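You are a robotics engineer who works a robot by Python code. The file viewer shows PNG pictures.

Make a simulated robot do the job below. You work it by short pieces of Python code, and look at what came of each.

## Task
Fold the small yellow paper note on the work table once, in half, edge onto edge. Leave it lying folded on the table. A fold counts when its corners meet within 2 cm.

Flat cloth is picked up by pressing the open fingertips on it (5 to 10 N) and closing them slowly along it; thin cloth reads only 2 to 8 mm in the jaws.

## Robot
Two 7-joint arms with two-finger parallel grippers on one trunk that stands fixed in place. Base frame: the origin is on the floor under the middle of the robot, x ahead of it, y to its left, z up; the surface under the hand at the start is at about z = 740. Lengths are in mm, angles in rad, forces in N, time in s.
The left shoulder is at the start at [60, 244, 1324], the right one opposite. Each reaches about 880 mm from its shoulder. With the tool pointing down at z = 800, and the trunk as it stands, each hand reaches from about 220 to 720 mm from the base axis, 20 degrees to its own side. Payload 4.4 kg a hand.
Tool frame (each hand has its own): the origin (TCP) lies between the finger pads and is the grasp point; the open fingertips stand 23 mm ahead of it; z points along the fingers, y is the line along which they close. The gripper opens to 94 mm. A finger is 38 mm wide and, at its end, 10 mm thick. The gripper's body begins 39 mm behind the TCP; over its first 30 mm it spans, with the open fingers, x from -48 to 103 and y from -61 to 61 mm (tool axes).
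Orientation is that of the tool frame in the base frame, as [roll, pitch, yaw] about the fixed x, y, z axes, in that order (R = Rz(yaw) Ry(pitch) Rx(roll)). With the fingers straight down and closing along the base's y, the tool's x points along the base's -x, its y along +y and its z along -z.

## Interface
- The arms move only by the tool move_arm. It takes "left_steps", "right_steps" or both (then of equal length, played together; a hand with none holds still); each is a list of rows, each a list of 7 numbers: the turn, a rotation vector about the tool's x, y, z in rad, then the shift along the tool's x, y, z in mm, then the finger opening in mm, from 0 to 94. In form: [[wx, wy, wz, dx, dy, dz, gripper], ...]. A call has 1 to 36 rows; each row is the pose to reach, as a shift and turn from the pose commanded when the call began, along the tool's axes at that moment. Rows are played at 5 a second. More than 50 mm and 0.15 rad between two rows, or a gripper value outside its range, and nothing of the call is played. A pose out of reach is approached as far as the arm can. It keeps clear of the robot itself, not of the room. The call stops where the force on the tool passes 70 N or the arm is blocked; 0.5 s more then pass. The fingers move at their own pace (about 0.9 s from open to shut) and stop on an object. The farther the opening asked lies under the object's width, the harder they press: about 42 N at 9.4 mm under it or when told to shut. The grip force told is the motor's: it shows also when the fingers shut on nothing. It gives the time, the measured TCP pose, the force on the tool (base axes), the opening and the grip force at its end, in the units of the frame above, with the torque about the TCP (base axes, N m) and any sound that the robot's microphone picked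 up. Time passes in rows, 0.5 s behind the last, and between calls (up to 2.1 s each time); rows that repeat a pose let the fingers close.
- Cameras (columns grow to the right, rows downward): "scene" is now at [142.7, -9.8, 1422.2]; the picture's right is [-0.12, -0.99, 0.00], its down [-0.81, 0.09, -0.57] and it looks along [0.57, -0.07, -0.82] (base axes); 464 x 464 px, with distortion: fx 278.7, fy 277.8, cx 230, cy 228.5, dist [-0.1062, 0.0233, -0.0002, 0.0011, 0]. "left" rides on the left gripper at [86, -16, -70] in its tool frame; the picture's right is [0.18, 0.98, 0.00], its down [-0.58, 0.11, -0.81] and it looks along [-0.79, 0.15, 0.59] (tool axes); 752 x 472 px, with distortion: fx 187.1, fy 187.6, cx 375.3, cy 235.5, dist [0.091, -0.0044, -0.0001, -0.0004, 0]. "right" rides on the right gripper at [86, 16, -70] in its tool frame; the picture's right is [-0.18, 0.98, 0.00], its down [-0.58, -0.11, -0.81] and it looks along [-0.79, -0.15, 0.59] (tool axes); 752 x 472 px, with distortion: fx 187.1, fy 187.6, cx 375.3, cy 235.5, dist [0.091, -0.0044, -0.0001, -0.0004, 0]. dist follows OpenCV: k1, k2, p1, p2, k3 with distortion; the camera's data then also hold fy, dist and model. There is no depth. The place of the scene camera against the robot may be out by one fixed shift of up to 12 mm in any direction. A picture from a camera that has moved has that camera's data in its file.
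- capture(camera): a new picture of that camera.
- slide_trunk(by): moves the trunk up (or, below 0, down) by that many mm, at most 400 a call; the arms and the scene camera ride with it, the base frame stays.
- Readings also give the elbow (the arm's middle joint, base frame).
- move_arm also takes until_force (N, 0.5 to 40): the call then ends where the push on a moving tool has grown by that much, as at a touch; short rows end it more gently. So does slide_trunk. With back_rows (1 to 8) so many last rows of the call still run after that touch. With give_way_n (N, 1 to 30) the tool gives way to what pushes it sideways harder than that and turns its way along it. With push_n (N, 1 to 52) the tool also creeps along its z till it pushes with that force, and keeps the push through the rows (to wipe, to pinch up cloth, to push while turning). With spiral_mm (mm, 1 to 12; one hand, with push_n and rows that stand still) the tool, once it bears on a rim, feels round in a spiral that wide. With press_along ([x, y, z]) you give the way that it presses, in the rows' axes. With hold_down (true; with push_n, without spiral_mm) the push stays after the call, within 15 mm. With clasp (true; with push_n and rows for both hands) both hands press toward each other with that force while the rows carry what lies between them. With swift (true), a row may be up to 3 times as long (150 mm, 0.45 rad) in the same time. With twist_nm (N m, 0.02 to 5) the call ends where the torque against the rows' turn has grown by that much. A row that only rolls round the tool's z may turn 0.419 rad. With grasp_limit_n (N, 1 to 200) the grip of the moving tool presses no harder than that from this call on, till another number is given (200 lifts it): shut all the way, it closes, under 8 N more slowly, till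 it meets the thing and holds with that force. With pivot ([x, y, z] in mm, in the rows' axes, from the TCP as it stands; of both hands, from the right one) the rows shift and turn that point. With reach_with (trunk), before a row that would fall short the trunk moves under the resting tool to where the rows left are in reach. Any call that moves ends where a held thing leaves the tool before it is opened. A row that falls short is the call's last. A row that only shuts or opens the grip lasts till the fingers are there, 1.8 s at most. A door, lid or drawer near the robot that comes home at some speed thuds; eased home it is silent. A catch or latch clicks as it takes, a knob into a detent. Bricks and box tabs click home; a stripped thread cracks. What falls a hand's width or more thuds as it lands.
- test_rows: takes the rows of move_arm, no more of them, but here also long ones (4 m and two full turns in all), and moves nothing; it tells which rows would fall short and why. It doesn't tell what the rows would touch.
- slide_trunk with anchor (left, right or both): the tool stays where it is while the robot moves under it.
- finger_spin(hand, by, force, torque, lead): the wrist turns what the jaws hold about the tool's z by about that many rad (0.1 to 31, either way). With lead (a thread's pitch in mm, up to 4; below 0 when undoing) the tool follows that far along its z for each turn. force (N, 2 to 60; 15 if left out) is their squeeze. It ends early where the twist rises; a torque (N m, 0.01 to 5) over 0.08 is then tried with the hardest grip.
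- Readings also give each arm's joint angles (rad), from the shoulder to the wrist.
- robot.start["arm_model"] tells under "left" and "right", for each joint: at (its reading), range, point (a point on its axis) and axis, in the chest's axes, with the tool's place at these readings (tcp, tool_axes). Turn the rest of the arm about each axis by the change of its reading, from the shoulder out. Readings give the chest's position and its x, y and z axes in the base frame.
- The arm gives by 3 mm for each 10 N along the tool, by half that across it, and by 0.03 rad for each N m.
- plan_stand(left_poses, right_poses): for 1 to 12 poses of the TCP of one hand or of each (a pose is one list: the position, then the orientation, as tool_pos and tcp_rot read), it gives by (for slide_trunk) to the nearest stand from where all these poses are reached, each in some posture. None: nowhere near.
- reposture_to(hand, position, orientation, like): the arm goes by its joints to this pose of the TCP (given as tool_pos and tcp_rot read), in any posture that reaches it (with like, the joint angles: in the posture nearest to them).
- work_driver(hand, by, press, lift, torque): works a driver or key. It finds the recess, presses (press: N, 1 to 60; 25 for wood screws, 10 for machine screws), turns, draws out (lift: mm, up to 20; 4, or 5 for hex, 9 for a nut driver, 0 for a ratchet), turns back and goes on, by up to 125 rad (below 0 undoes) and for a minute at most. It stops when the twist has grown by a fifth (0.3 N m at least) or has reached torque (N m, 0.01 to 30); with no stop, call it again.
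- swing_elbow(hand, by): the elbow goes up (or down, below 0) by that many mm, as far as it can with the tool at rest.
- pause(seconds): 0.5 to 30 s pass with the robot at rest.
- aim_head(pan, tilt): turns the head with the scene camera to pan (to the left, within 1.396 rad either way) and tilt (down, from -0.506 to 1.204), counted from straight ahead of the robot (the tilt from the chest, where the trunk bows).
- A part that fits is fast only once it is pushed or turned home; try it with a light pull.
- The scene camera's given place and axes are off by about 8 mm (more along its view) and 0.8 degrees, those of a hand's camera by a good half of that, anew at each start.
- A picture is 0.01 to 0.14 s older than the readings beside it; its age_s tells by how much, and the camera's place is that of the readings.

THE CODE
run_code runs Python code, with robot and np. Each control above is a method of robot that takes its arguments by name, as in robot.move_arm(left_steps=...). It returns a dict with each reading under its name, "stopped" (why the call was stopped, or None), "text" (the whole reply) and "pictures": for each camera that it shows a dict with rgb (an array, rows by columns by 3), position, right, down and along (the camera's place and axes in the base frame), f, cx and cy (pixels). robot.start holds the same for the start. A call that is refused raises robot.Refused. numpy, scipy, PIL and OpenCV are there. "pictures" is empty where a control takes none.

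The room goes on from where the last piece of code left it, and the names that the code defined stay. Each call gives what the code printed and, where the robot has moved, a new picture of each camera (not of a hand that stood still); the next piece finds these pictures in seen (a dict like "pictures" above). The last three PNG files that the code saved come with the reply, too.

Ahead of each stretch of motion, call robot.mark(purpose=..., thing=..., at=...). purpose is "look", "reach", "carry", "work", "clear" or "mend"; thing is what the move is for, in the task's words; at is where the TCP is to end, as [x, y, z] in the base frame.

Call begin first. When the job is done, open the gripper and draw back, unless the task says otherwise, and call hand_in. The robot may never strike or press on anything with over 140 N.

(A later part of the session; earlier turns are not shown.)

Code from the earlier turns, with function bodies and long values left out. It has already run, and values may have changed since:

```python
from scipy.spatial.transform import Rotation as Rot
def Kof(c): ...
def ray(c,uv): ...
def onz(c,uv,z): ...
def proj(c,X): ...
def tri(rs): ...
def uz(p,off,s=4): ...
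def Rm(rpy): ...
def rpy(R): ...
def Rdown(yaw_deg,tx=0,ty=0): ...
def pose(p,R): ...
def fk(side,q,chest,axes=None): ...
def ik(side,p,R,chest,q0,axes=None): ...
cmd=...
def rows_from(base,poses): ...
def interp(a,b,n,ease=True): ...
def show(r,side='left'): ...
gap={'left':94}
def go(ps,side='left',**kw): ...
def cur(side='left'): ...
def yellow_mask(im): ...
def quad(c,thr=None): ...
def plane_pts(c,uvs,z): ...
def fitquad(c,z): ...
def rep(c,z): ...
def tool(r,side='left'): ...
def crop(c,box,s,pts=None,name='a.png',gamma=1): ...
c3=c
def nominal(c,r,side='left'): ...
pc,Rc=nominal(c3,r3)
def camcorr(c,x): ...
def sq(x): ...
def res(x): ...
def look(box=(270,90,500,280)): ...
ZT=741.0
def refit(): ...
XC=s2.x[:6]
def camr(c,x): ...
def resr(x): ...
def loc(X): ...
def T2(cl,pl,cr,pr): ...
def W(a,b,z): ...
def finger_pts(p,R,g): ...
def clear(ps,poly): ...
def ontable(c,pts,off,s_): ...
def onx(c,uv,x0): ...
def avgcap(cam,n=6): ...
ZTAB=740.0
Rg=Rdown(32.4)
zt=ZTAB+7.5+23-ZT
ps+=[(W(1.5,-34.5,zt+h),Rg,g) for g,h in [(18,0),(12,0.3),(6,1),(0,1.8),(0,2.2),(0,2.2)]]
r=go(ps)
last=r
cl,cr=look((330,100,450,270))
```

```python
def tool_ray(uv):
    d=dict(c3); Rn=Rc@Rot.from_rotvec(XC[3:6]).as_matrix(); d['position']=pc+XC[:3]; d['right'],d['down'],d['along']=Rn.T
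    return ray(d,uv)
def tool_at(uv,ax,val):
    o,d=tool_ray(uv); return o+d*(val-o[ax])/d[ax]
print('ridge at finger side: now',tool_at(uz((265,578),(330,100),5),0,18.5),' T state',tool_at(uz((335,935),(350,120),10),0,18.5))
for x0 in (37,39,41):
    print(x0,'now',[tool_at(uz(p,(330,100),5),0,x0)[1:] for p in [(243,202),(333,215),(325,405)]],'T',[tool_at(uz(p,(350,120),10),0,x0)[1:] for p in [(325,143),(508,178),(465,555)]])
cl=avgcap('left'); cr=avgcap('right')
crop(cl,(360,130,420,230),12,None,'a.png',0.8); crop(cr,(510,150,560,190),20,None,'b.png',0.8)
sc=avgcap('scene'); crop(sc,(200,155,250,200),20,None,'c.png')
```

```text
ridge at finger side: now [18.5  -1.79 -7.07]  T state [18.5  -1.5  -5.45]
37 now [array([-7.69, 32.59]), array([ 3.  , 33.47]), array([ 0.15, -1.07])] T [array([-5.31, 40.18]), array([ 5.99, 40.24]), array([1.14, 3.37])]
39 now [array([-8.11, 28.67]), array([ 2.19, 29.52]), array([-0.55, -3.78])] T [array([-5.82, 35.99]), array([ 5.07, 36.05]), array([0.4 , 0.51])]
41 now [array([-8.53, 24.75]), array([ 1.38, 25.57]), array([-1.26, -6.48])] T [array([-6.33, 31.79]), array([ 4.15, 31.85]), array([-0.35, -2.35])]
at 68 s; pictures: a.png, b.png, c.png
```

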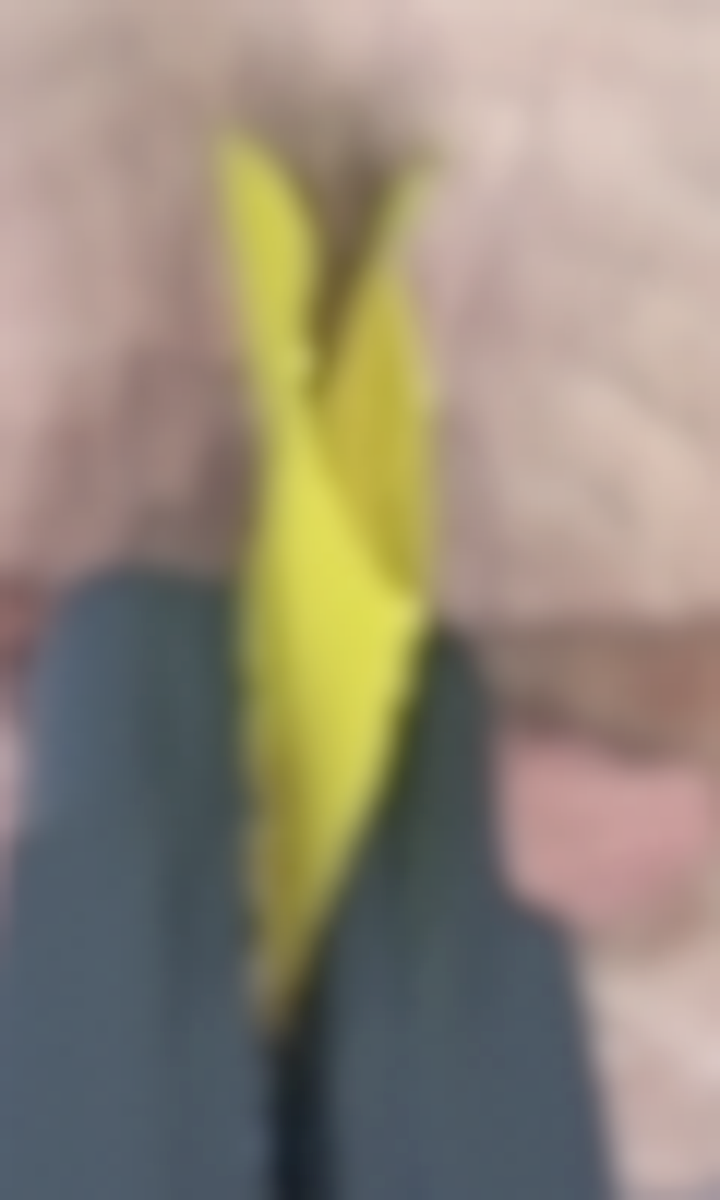

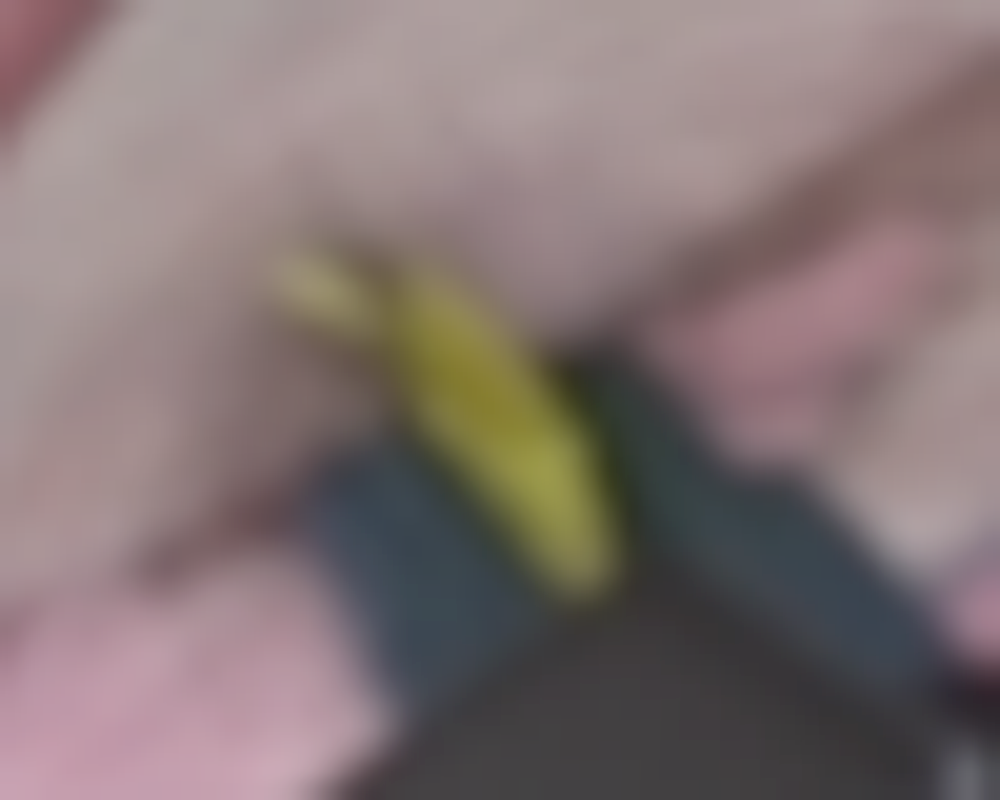

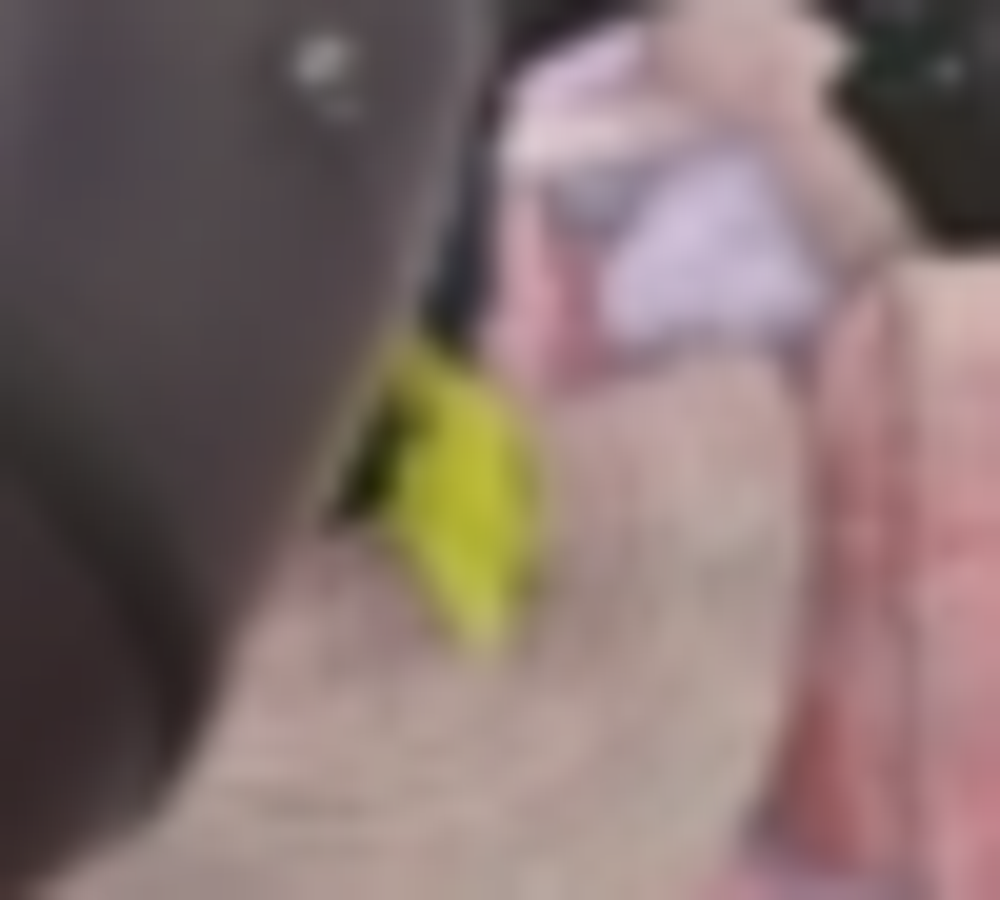

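```python
robot.mark(purpose='mend',thing='yellow paper note',at=[765.5,-26.6,773.7])
r=robot.move_arm(left_steps=[[0,0,0,0,0,d,g] for d,g in [(0,22),(-1,22),(-2.2,22)]]); show(r); last=r
cl,cr=look((330,100,450,270))
```

```text
t 69.4 stopped None pos [765.6, -27.2, 772.4] rot [3.14, -0.003, -2.579] F [-0.1, -0.5, -0.4] T [0.02, 0.01, 0.01] gap 21.7 gf 0.1 elb [457.6, 118.8, 880.3]
at 69 s; pictures: scene, left, a.png, c.png
```

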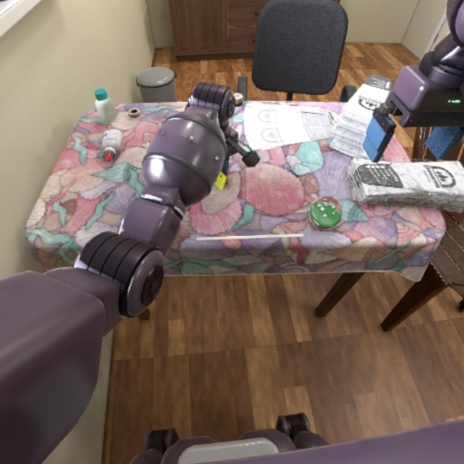

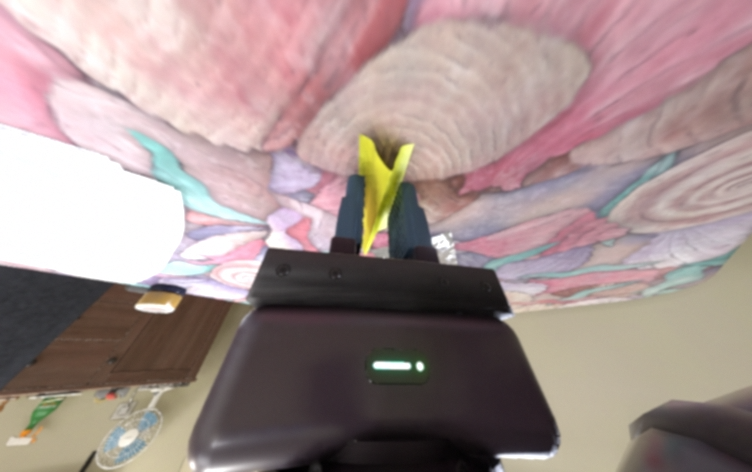

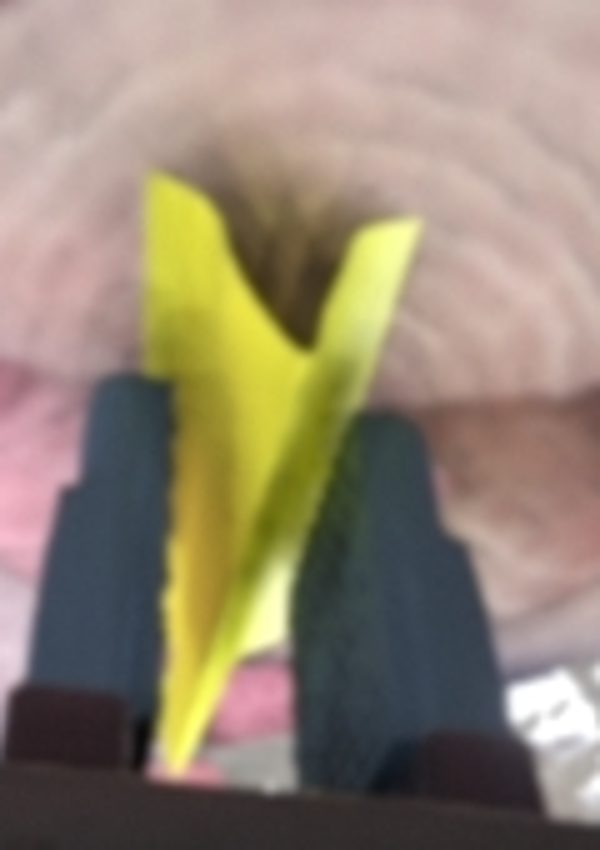

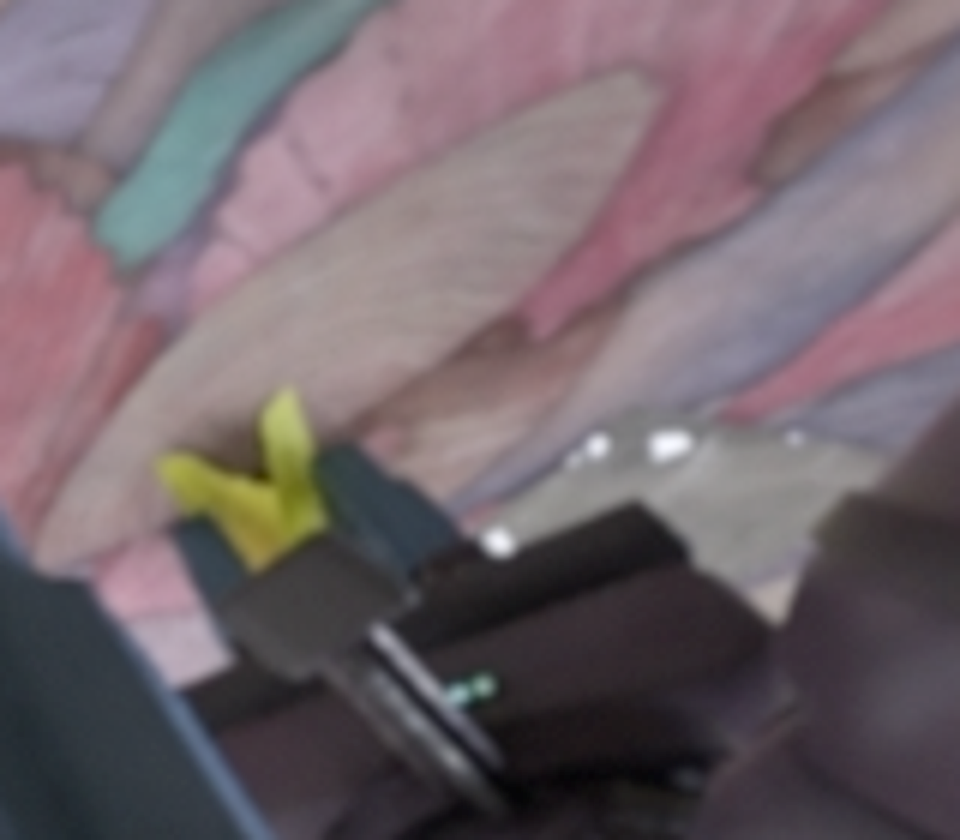

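```python
r=robot.move_arm(left_steps=[[0,0,0,0,0,-1.6,g] for g in (16,9,0,0)]); show(r); last=r
cl,cr=look((330,100,450,270))
crop(cl,(360,125,420,225),12,None,'b.png',0.8)
```

```text
t 76.1 stopped None pos [766.3, -28.5, 774.4] rot [3.14, -0.003, -2.579] F [-1.0, 0.5, -0.5] T [-0.01, 0.02, -0.01] gap 2.0 gf 22.6 elb [457.6, 118.8, 880.3]
at 76 s; pictures: scene, left, a.png, c.png, b.png
```

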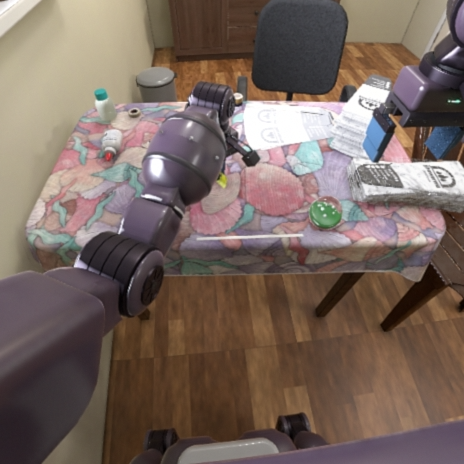

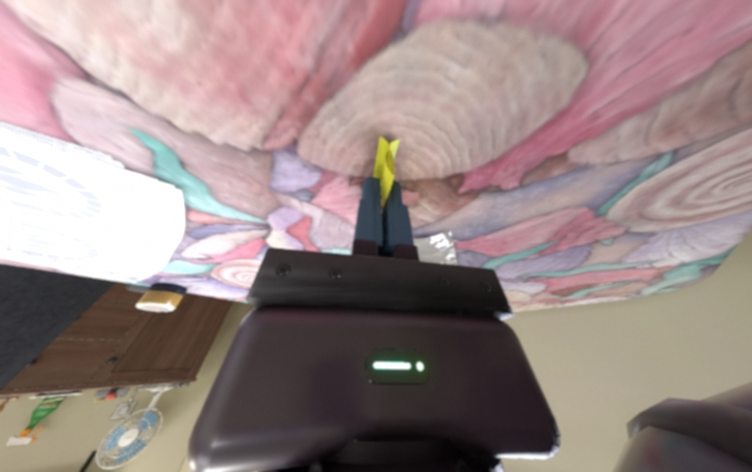

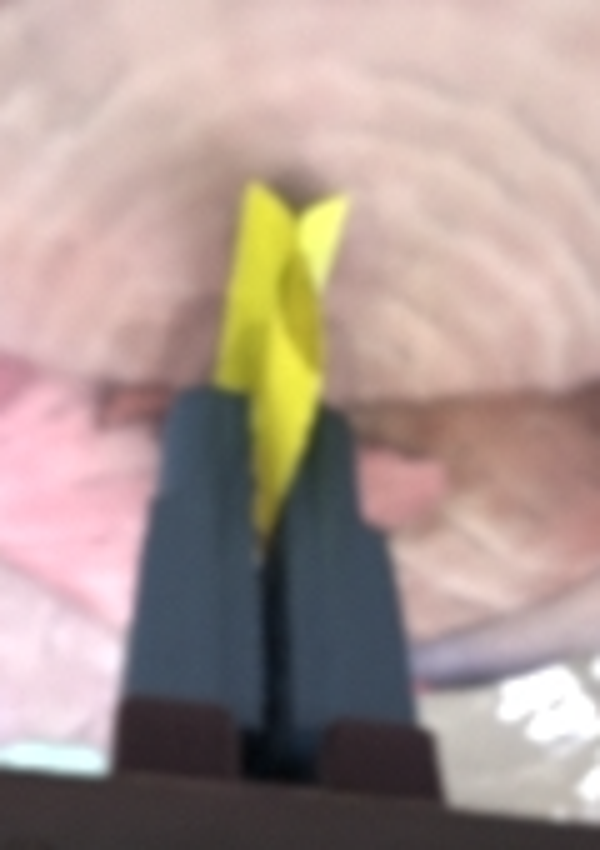

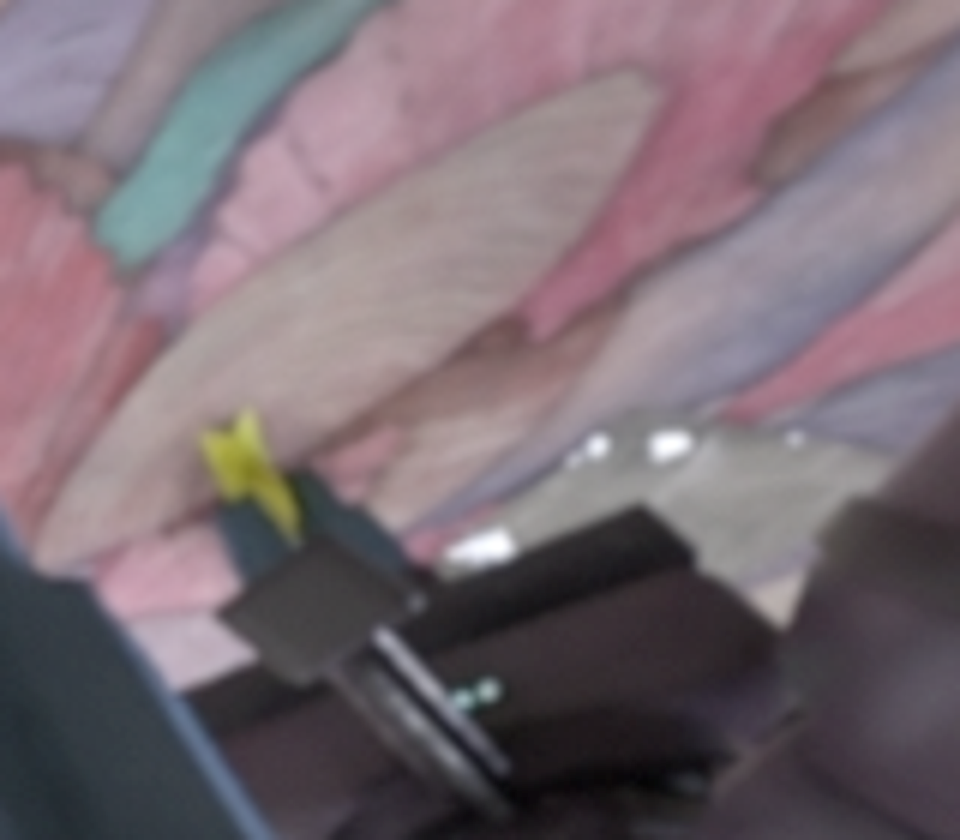

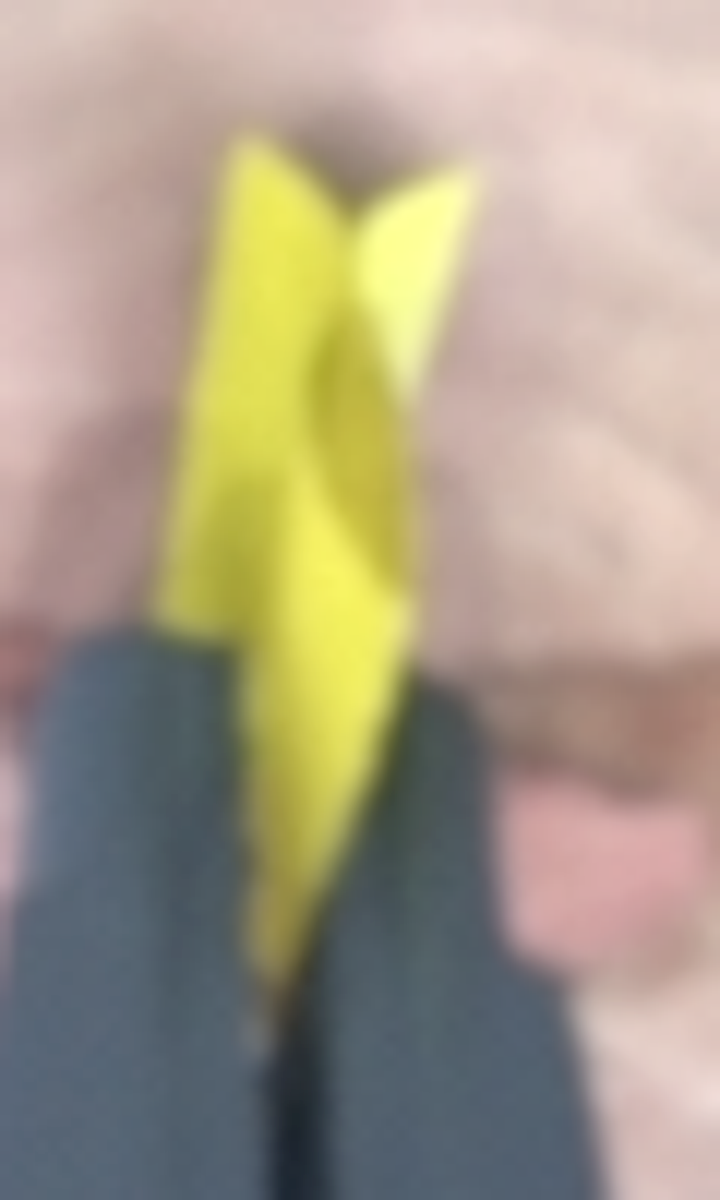

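```python
cmd['left']=tool(last); gap['left']=0
root=np.array([0,0,25.0]); tp,tR=tool(last); r0=loc(tp+tR@root); print(r0)
def rp(x,vv,z,th,g=0,yaw=32.4):
    R=Rdown(yaw,th); return (W(x,vv,z+ZTAB-ZT)-R@root,R,g)
v0=r0[1]; x0=r0[0]
wag=[rp(x0,v0+dv,z,th) for dv,z,th in [(0,11.5,4),(0,12.5,11),(0,13,19),(0,13,27),(0.5,12.5,33),(2,11,35),(5,9,34),(8.5,7.3,30),(11.5,6,24),(14,4.9,17),(16,3.8,10),(17.5,2.6,4),(18.5,1.6,0.5),(19,1.2,0)]]
for p,R,g in wag: print(loc(p),'corner h',(p+R@[0,10,23])[2]-ZTAB)
print(robot.test_rows(left_steps=rows_from(cmd['left'],wag))['text'])
robot.mark(purpose='mend',thing='yellow paper note',at=[float(a) for a in wag[-1][0]])
r=go(wag); last=r; tp,tR=tool(r); print('root',loc(tp+tR@root)+[0,0,1])
cl,cr=look((330,100,450,270))
crop(cl,(350,125,420,225),12,None,'b.png',0.8)
```

```text
[  1.7  -36.14   8.4 ]
[  1.68 -34.4   35.44] corner h 12.797563363078439
[  1.64 -31.37  36.04] corner h 12.555164413129887
[  1.6  -28.01  35.64] corner h 11.635355606627058
[  1.56 -24.8   34.28] corner h 10.242108050981301
[  1.53 -22.03  32.47] corner h 8.73095078574056
[  1.52 -19.81  30.48] corner h 6.902539725067527
[  1.53 -17.17  28.73] corner h 5.066146110402656
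[  1.55 -15.15  27.95] corner h 4.032050807568794
[  1.57 -14.48  27.84] corner h 3.759724484527169
[  1.61 -14.84  27.81] corner h 3.888892464698756
[  1.65 -15.8   27.42] corner h 4.033133729355086
[  1.68 -16.9   26.54] corner h 3.8975633630784614
[  1.7  -17.43  25.6 ] corner h 3.5126584911446344
[  1.7  -17.14  25.2 ] corner h 3.2000000000000455
every row is in reach
t 79.3 stopped None pos [753.3, -11.1, 768.5] rot [-3.14, 0.0, -2.574] F [0.4, -0.6, 2.3] T [-0.06, 0.0, -0.02] gap 2.0 gf 22.9 elb [445.6, 129.6, 863.9]
root [  3.01 -14.55   3.5 ]
at 79 s; pictures: scene, left, a.png, c.png, b.png
```

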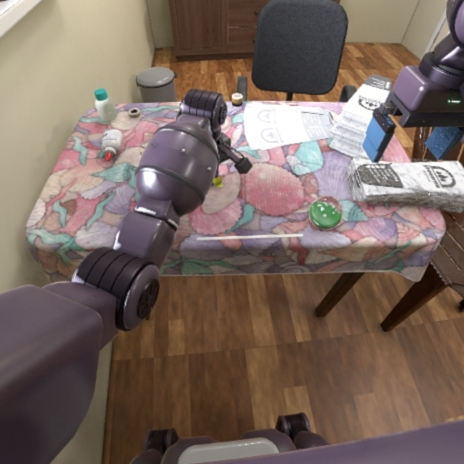

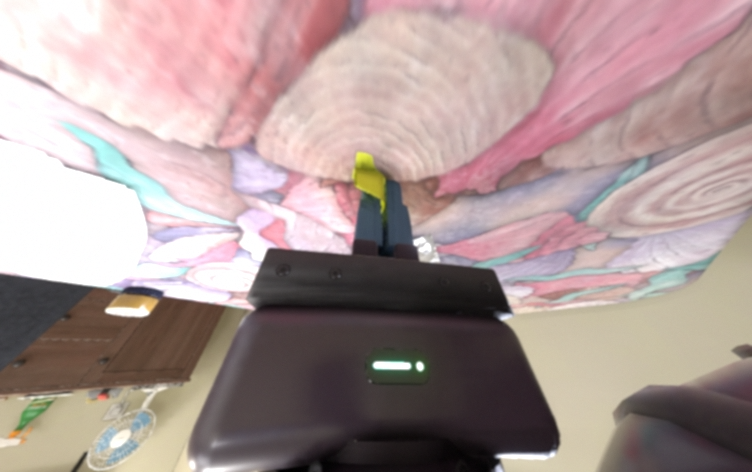

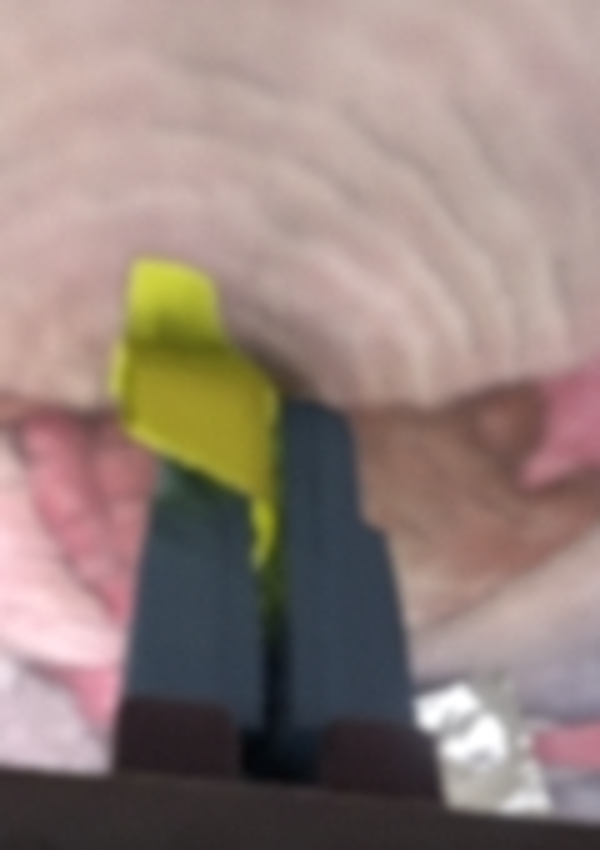

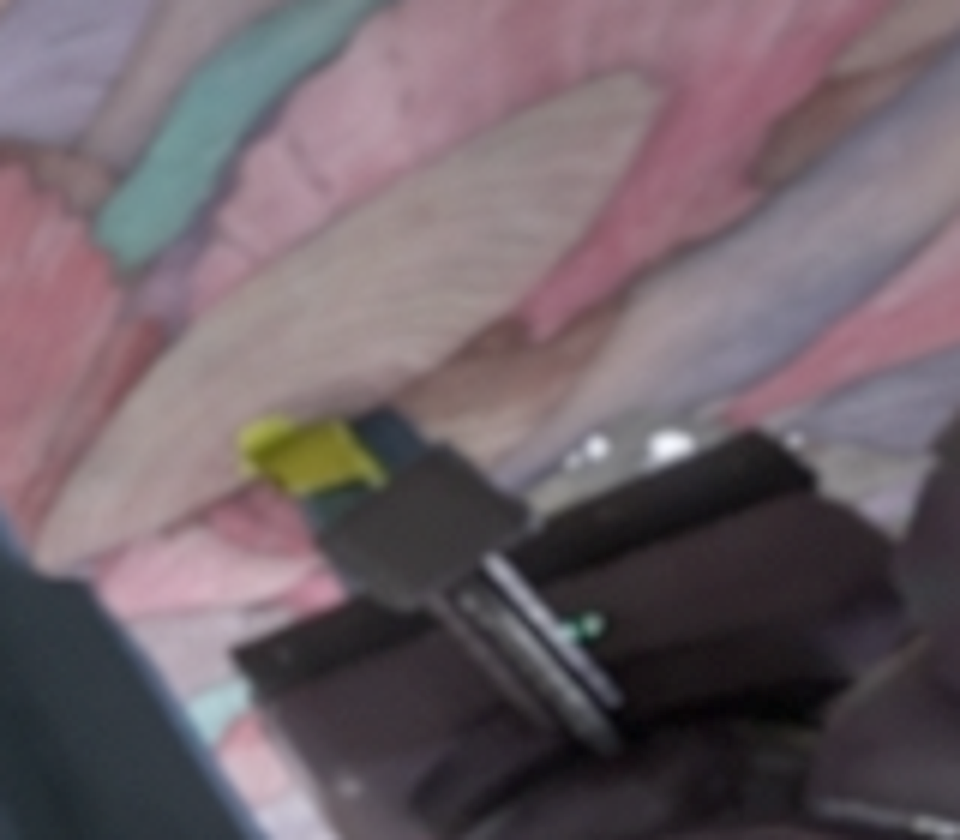

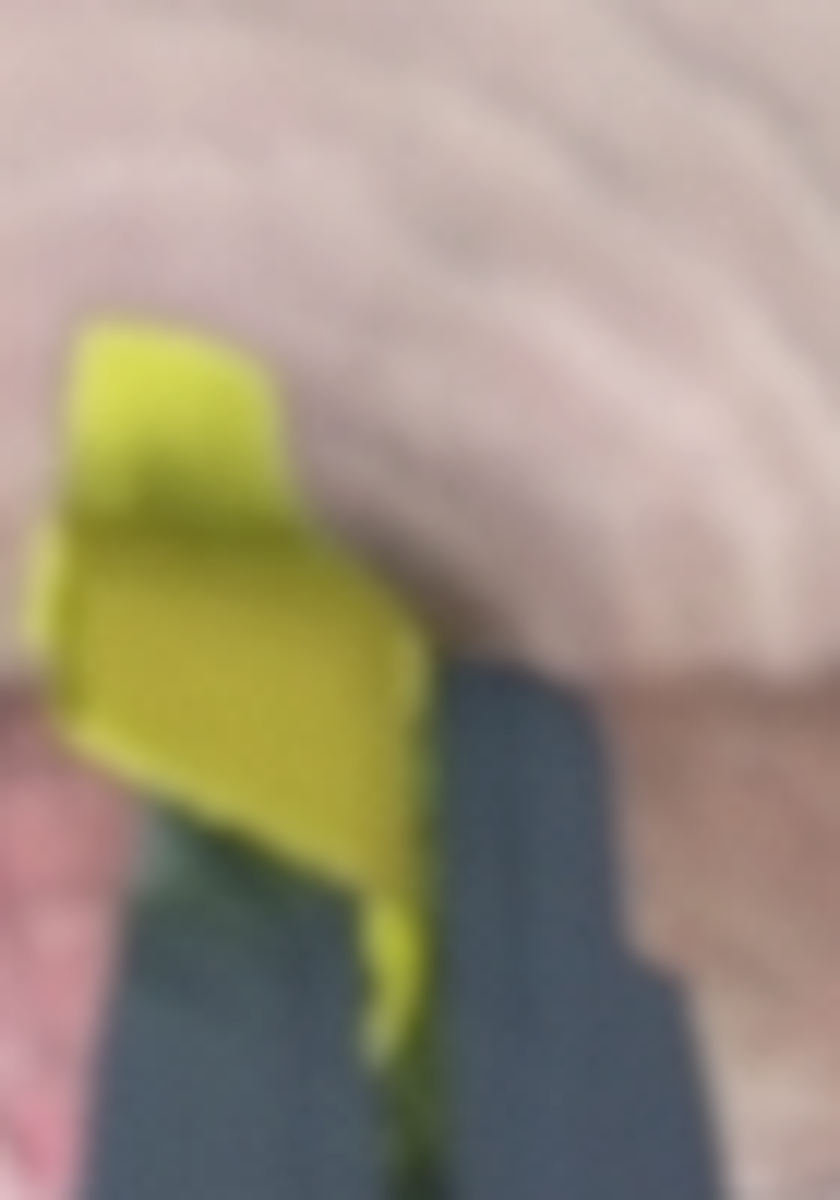

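```python
cl=avgcap('left'); cr=avgcap('right'); sc=avgcap('scene')
crop(cl,(335,140,420,235),12,None,'a.png',0.8); crop(cr,(515,145,575,190),18,None,'b.png',0.7); crop(sc,(195,155,245,200),20,None,'c.png')
for n,a,b in [('top',(135,260),(245,428)),('top2',(213,275),(280,418)),('apex',(120,425),(288,492)),('ridge@finger',(255,495),(372,480))]:
    X=T2(cl,uz(a,(330,100),5),cr,uz(b,(490,90),6)); print(n,X[0]-loc(tool(last)[0])*[1,1,0],X[1])
```

```text
top [ 29.93 -16.9   -2.71] 1.6
top2 [31.12 -9.06  0.66] 0.3
apex [ 30.38 -17.63  27.15] 0.7
ridge@finger [34.27 -4.84 39.15] 0.7
at 79 s; pictures: a.png, b.png, c.png
```

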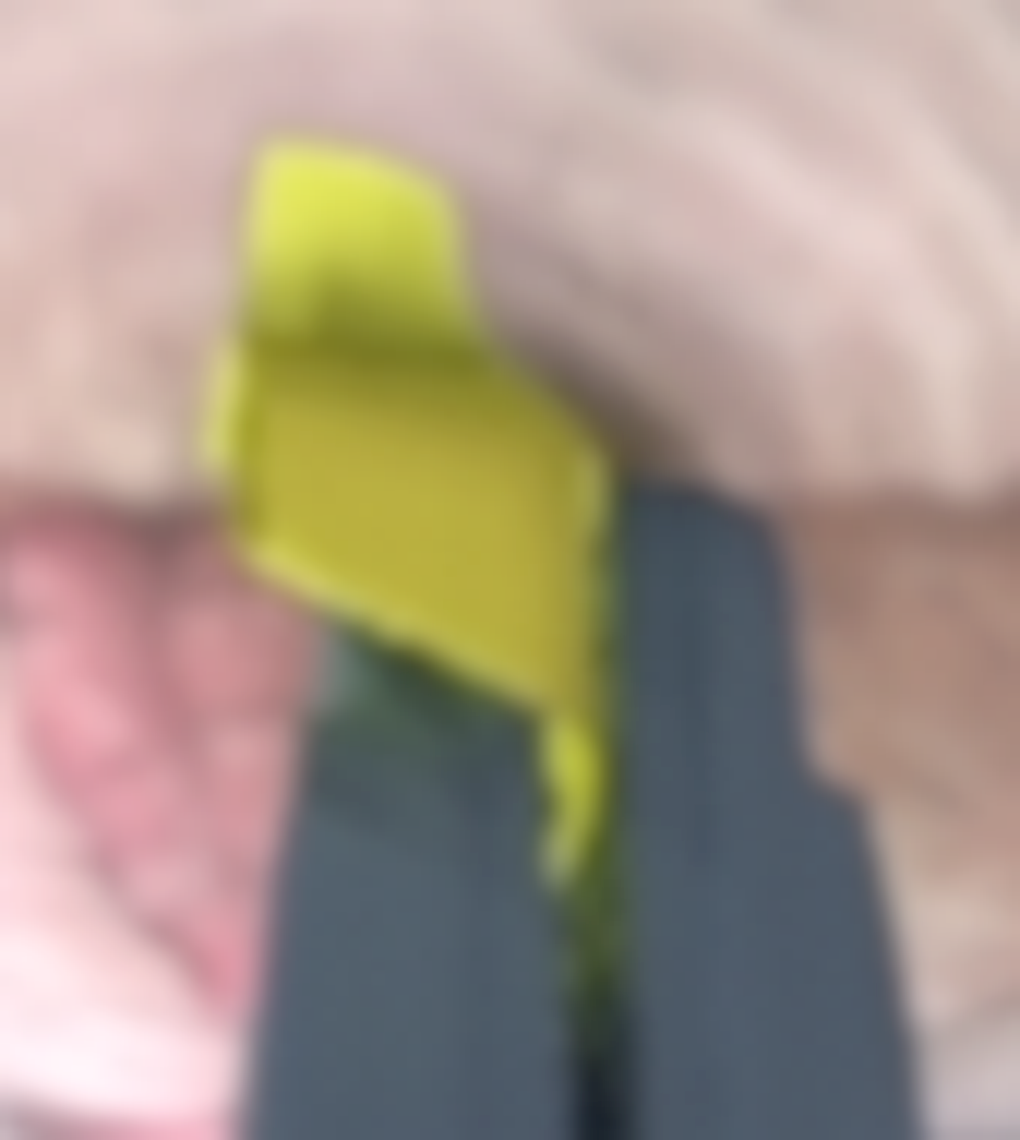

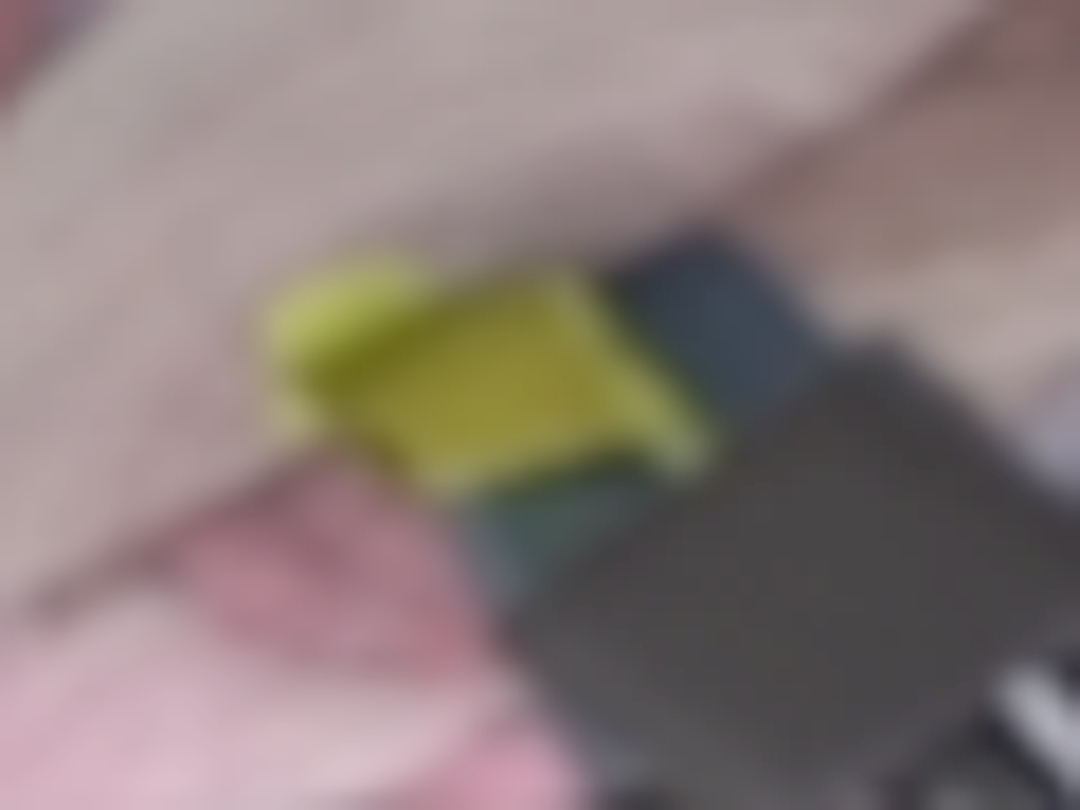

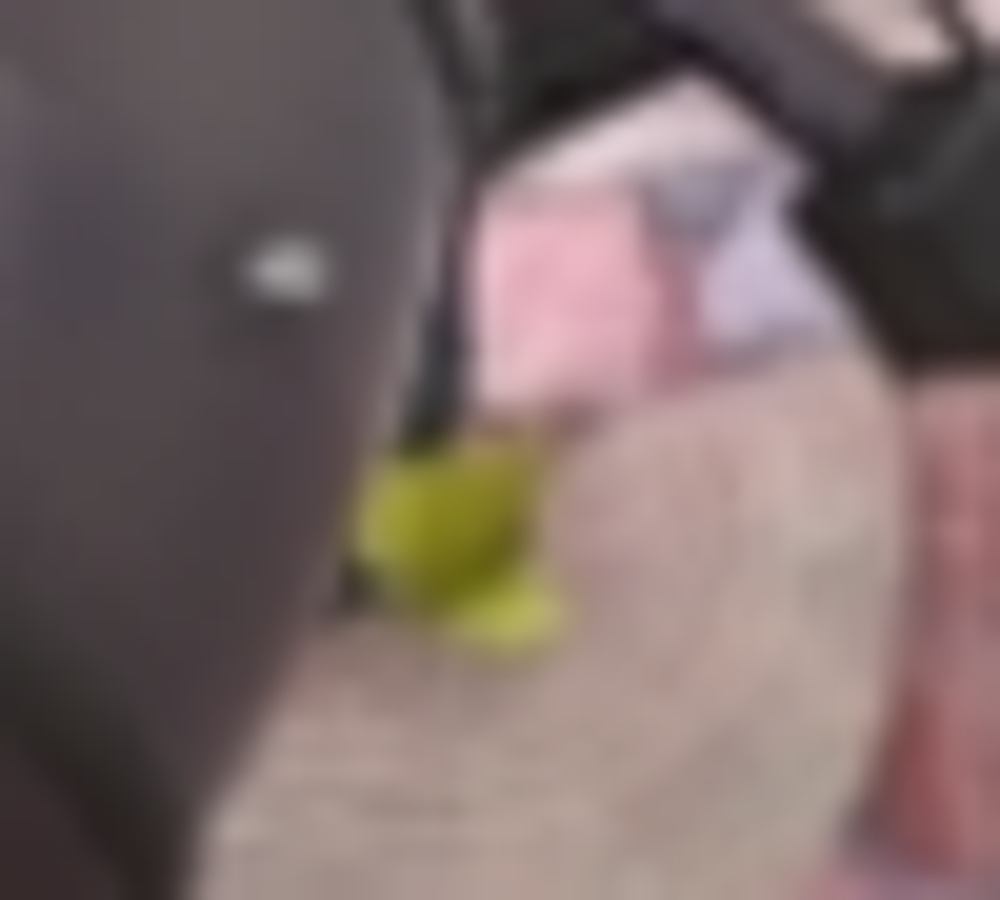

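```python
tp,tR=tool(last); rr=loc(tp+tR@root)+[0,0,1]
ps=[rp(x0,v0+dv,z,0) for dv,z in [(15,3),(10,4.5),(5,7),(2,11),(1,16)]]
robot.mark(purpose='mend',thing='yellow paper note',at=[float(a) for a in ps[-1][0]])
r=go(ps); last=r; tp,tR=tool(r); print('root',loc(tp+tR@root)+[0,0,1])
cl=avgcap('left'); cr=avgcap('right'); sc=avgcap('scene')
crop(cl,(340,120,430,235),10,None,'a.png',0.8); crop(cr,(505,145,575,200),16,None,'b.png',0.7); crop(sc,(195,150,250,200),20,None,'c.png')
```

```text
t 80.8 stopped None pos [763.3, -26.7, 780.4] rot [-3.139, 0.0, -2.574] F [0.0, 0.4, -0.8] T [0.0, 0.01, -0.03] gap 2.0 gf 23.0 elb [453.1, 120.5, 881.5]
root [  3.16 -33.1   15.4 ]
at 81 s; pictures: scene, left, a.png, b.png, c.png
```

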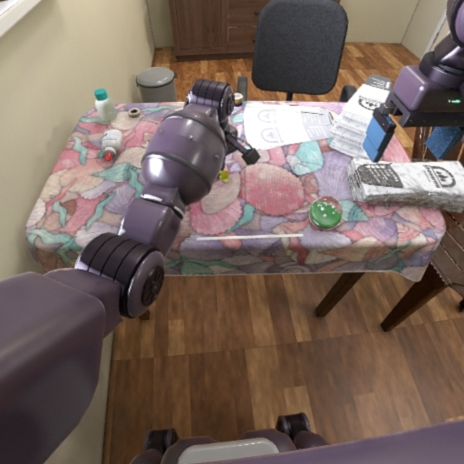

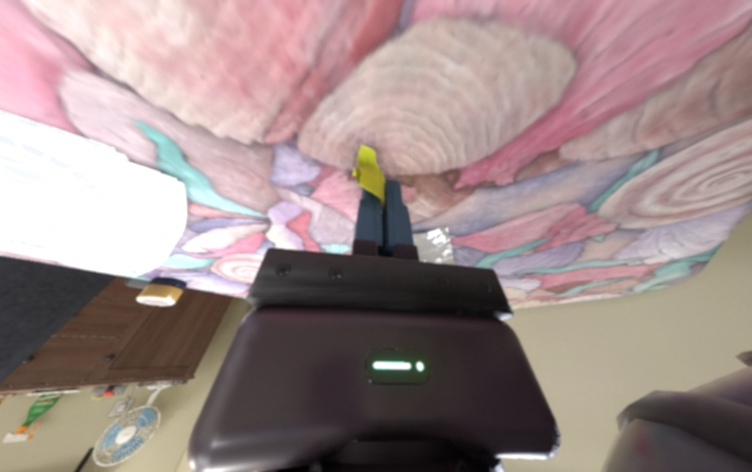

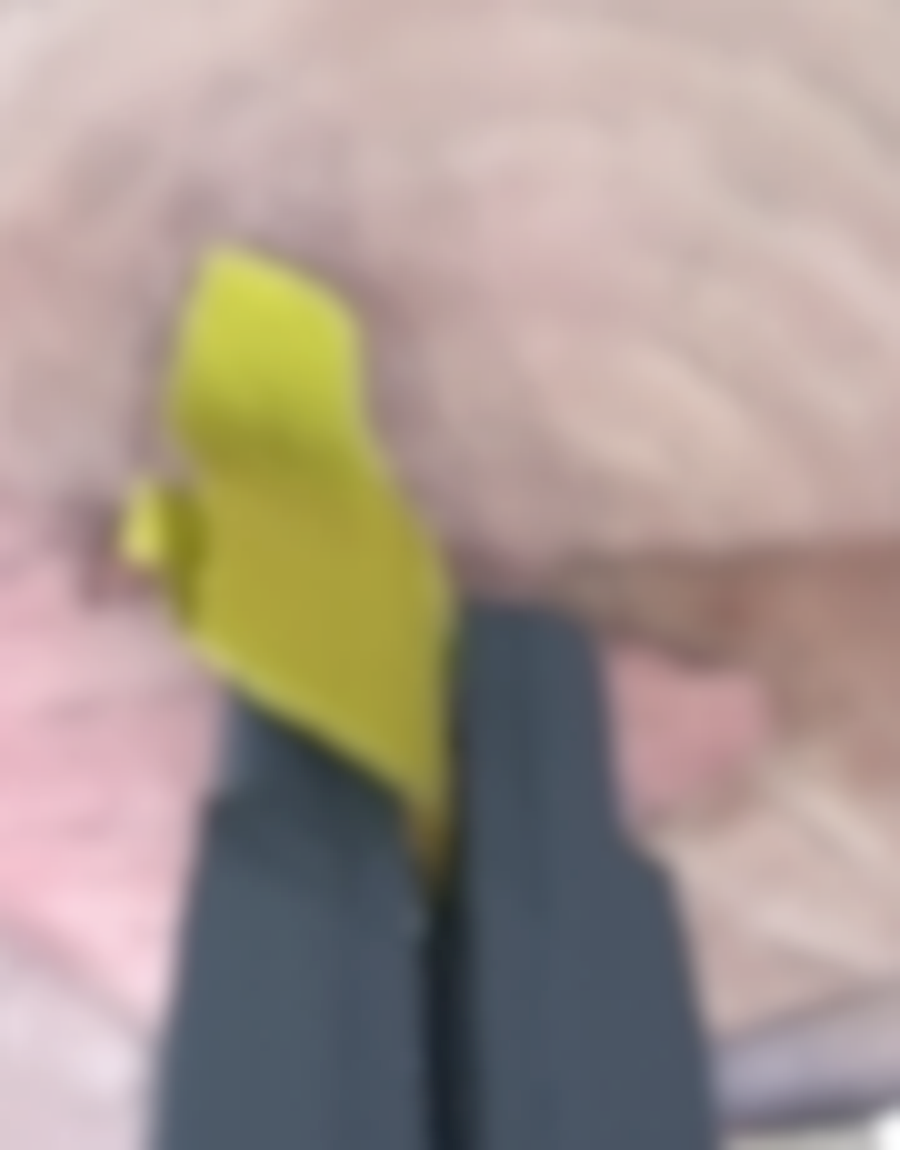

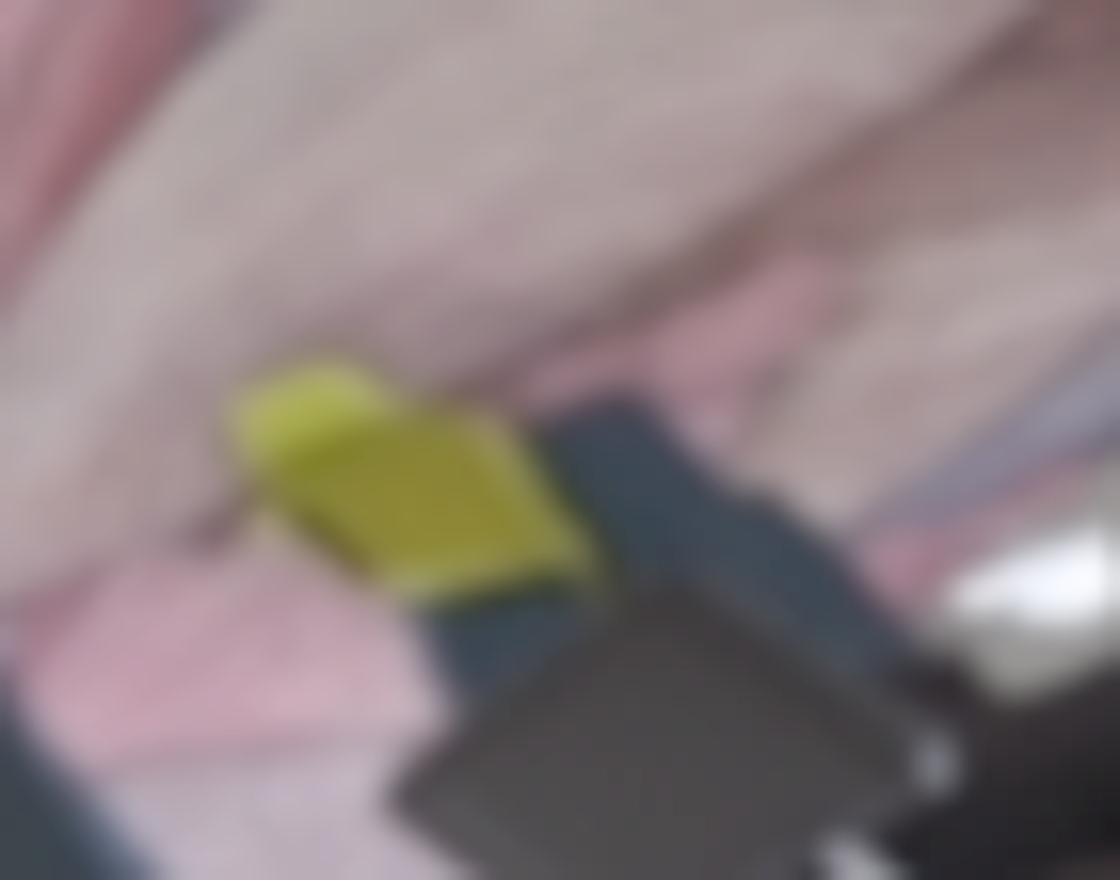

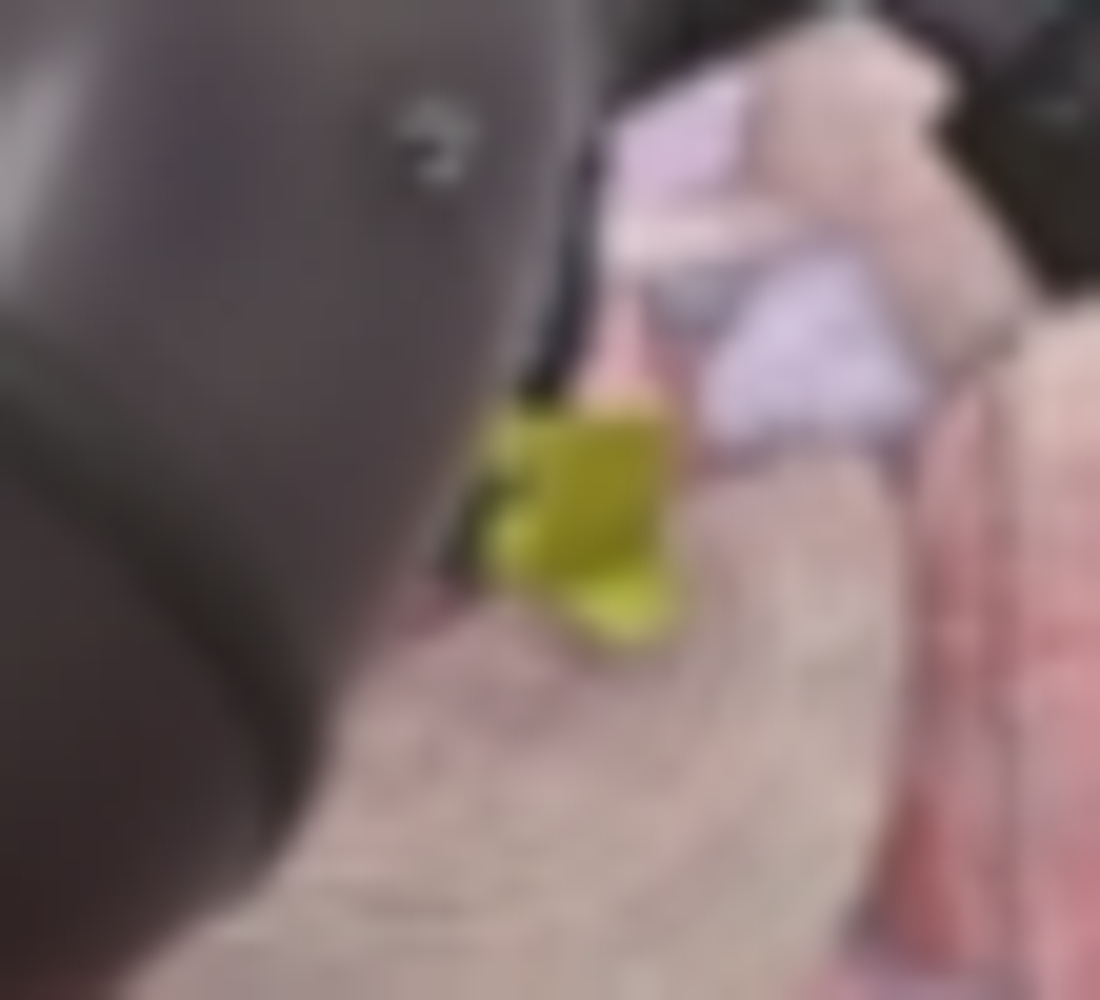

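```python
ps=[rp(x0,v0+1,z,0,g) for z,g in [(13,0),(10,0),(9,8),(9,17),(9,26),(9,35),(9,44),(9,52)]]
robot.mark(purpose='mend',thing='yellow paper note',at=[float(a) for a in ps[-1][0]])
r=go(ps); last=r; tp,tR=tool(r); print('root',loc(tp+tR@root)+[0,0,1])
cl=avgcap('left'); cr=avgcap('right'); sc=avgcap('scene')
crop(cl,(315,115,465,275),7,None,'a.png',0.8); crop(cr,(500,140,580,205),14,None,'b.png',0.7); crop(sc,(195,150,250,200),20,None,'c.png')
```

```text
t 82.7 stopped None pos [763.0, -26.7, 774.5] rot [-3.139, 0.0, -2.574] F [0.7, -0.5, 0.2] T [0.0, 0.0, 0.03] gap 51.8 gf 0.0 elb [455.8, 118.9, 878.6]
root [  3.41 -32.94   9.5 ]
at 83 s; pictures: scene, left, a.png, b.png, c.png
```

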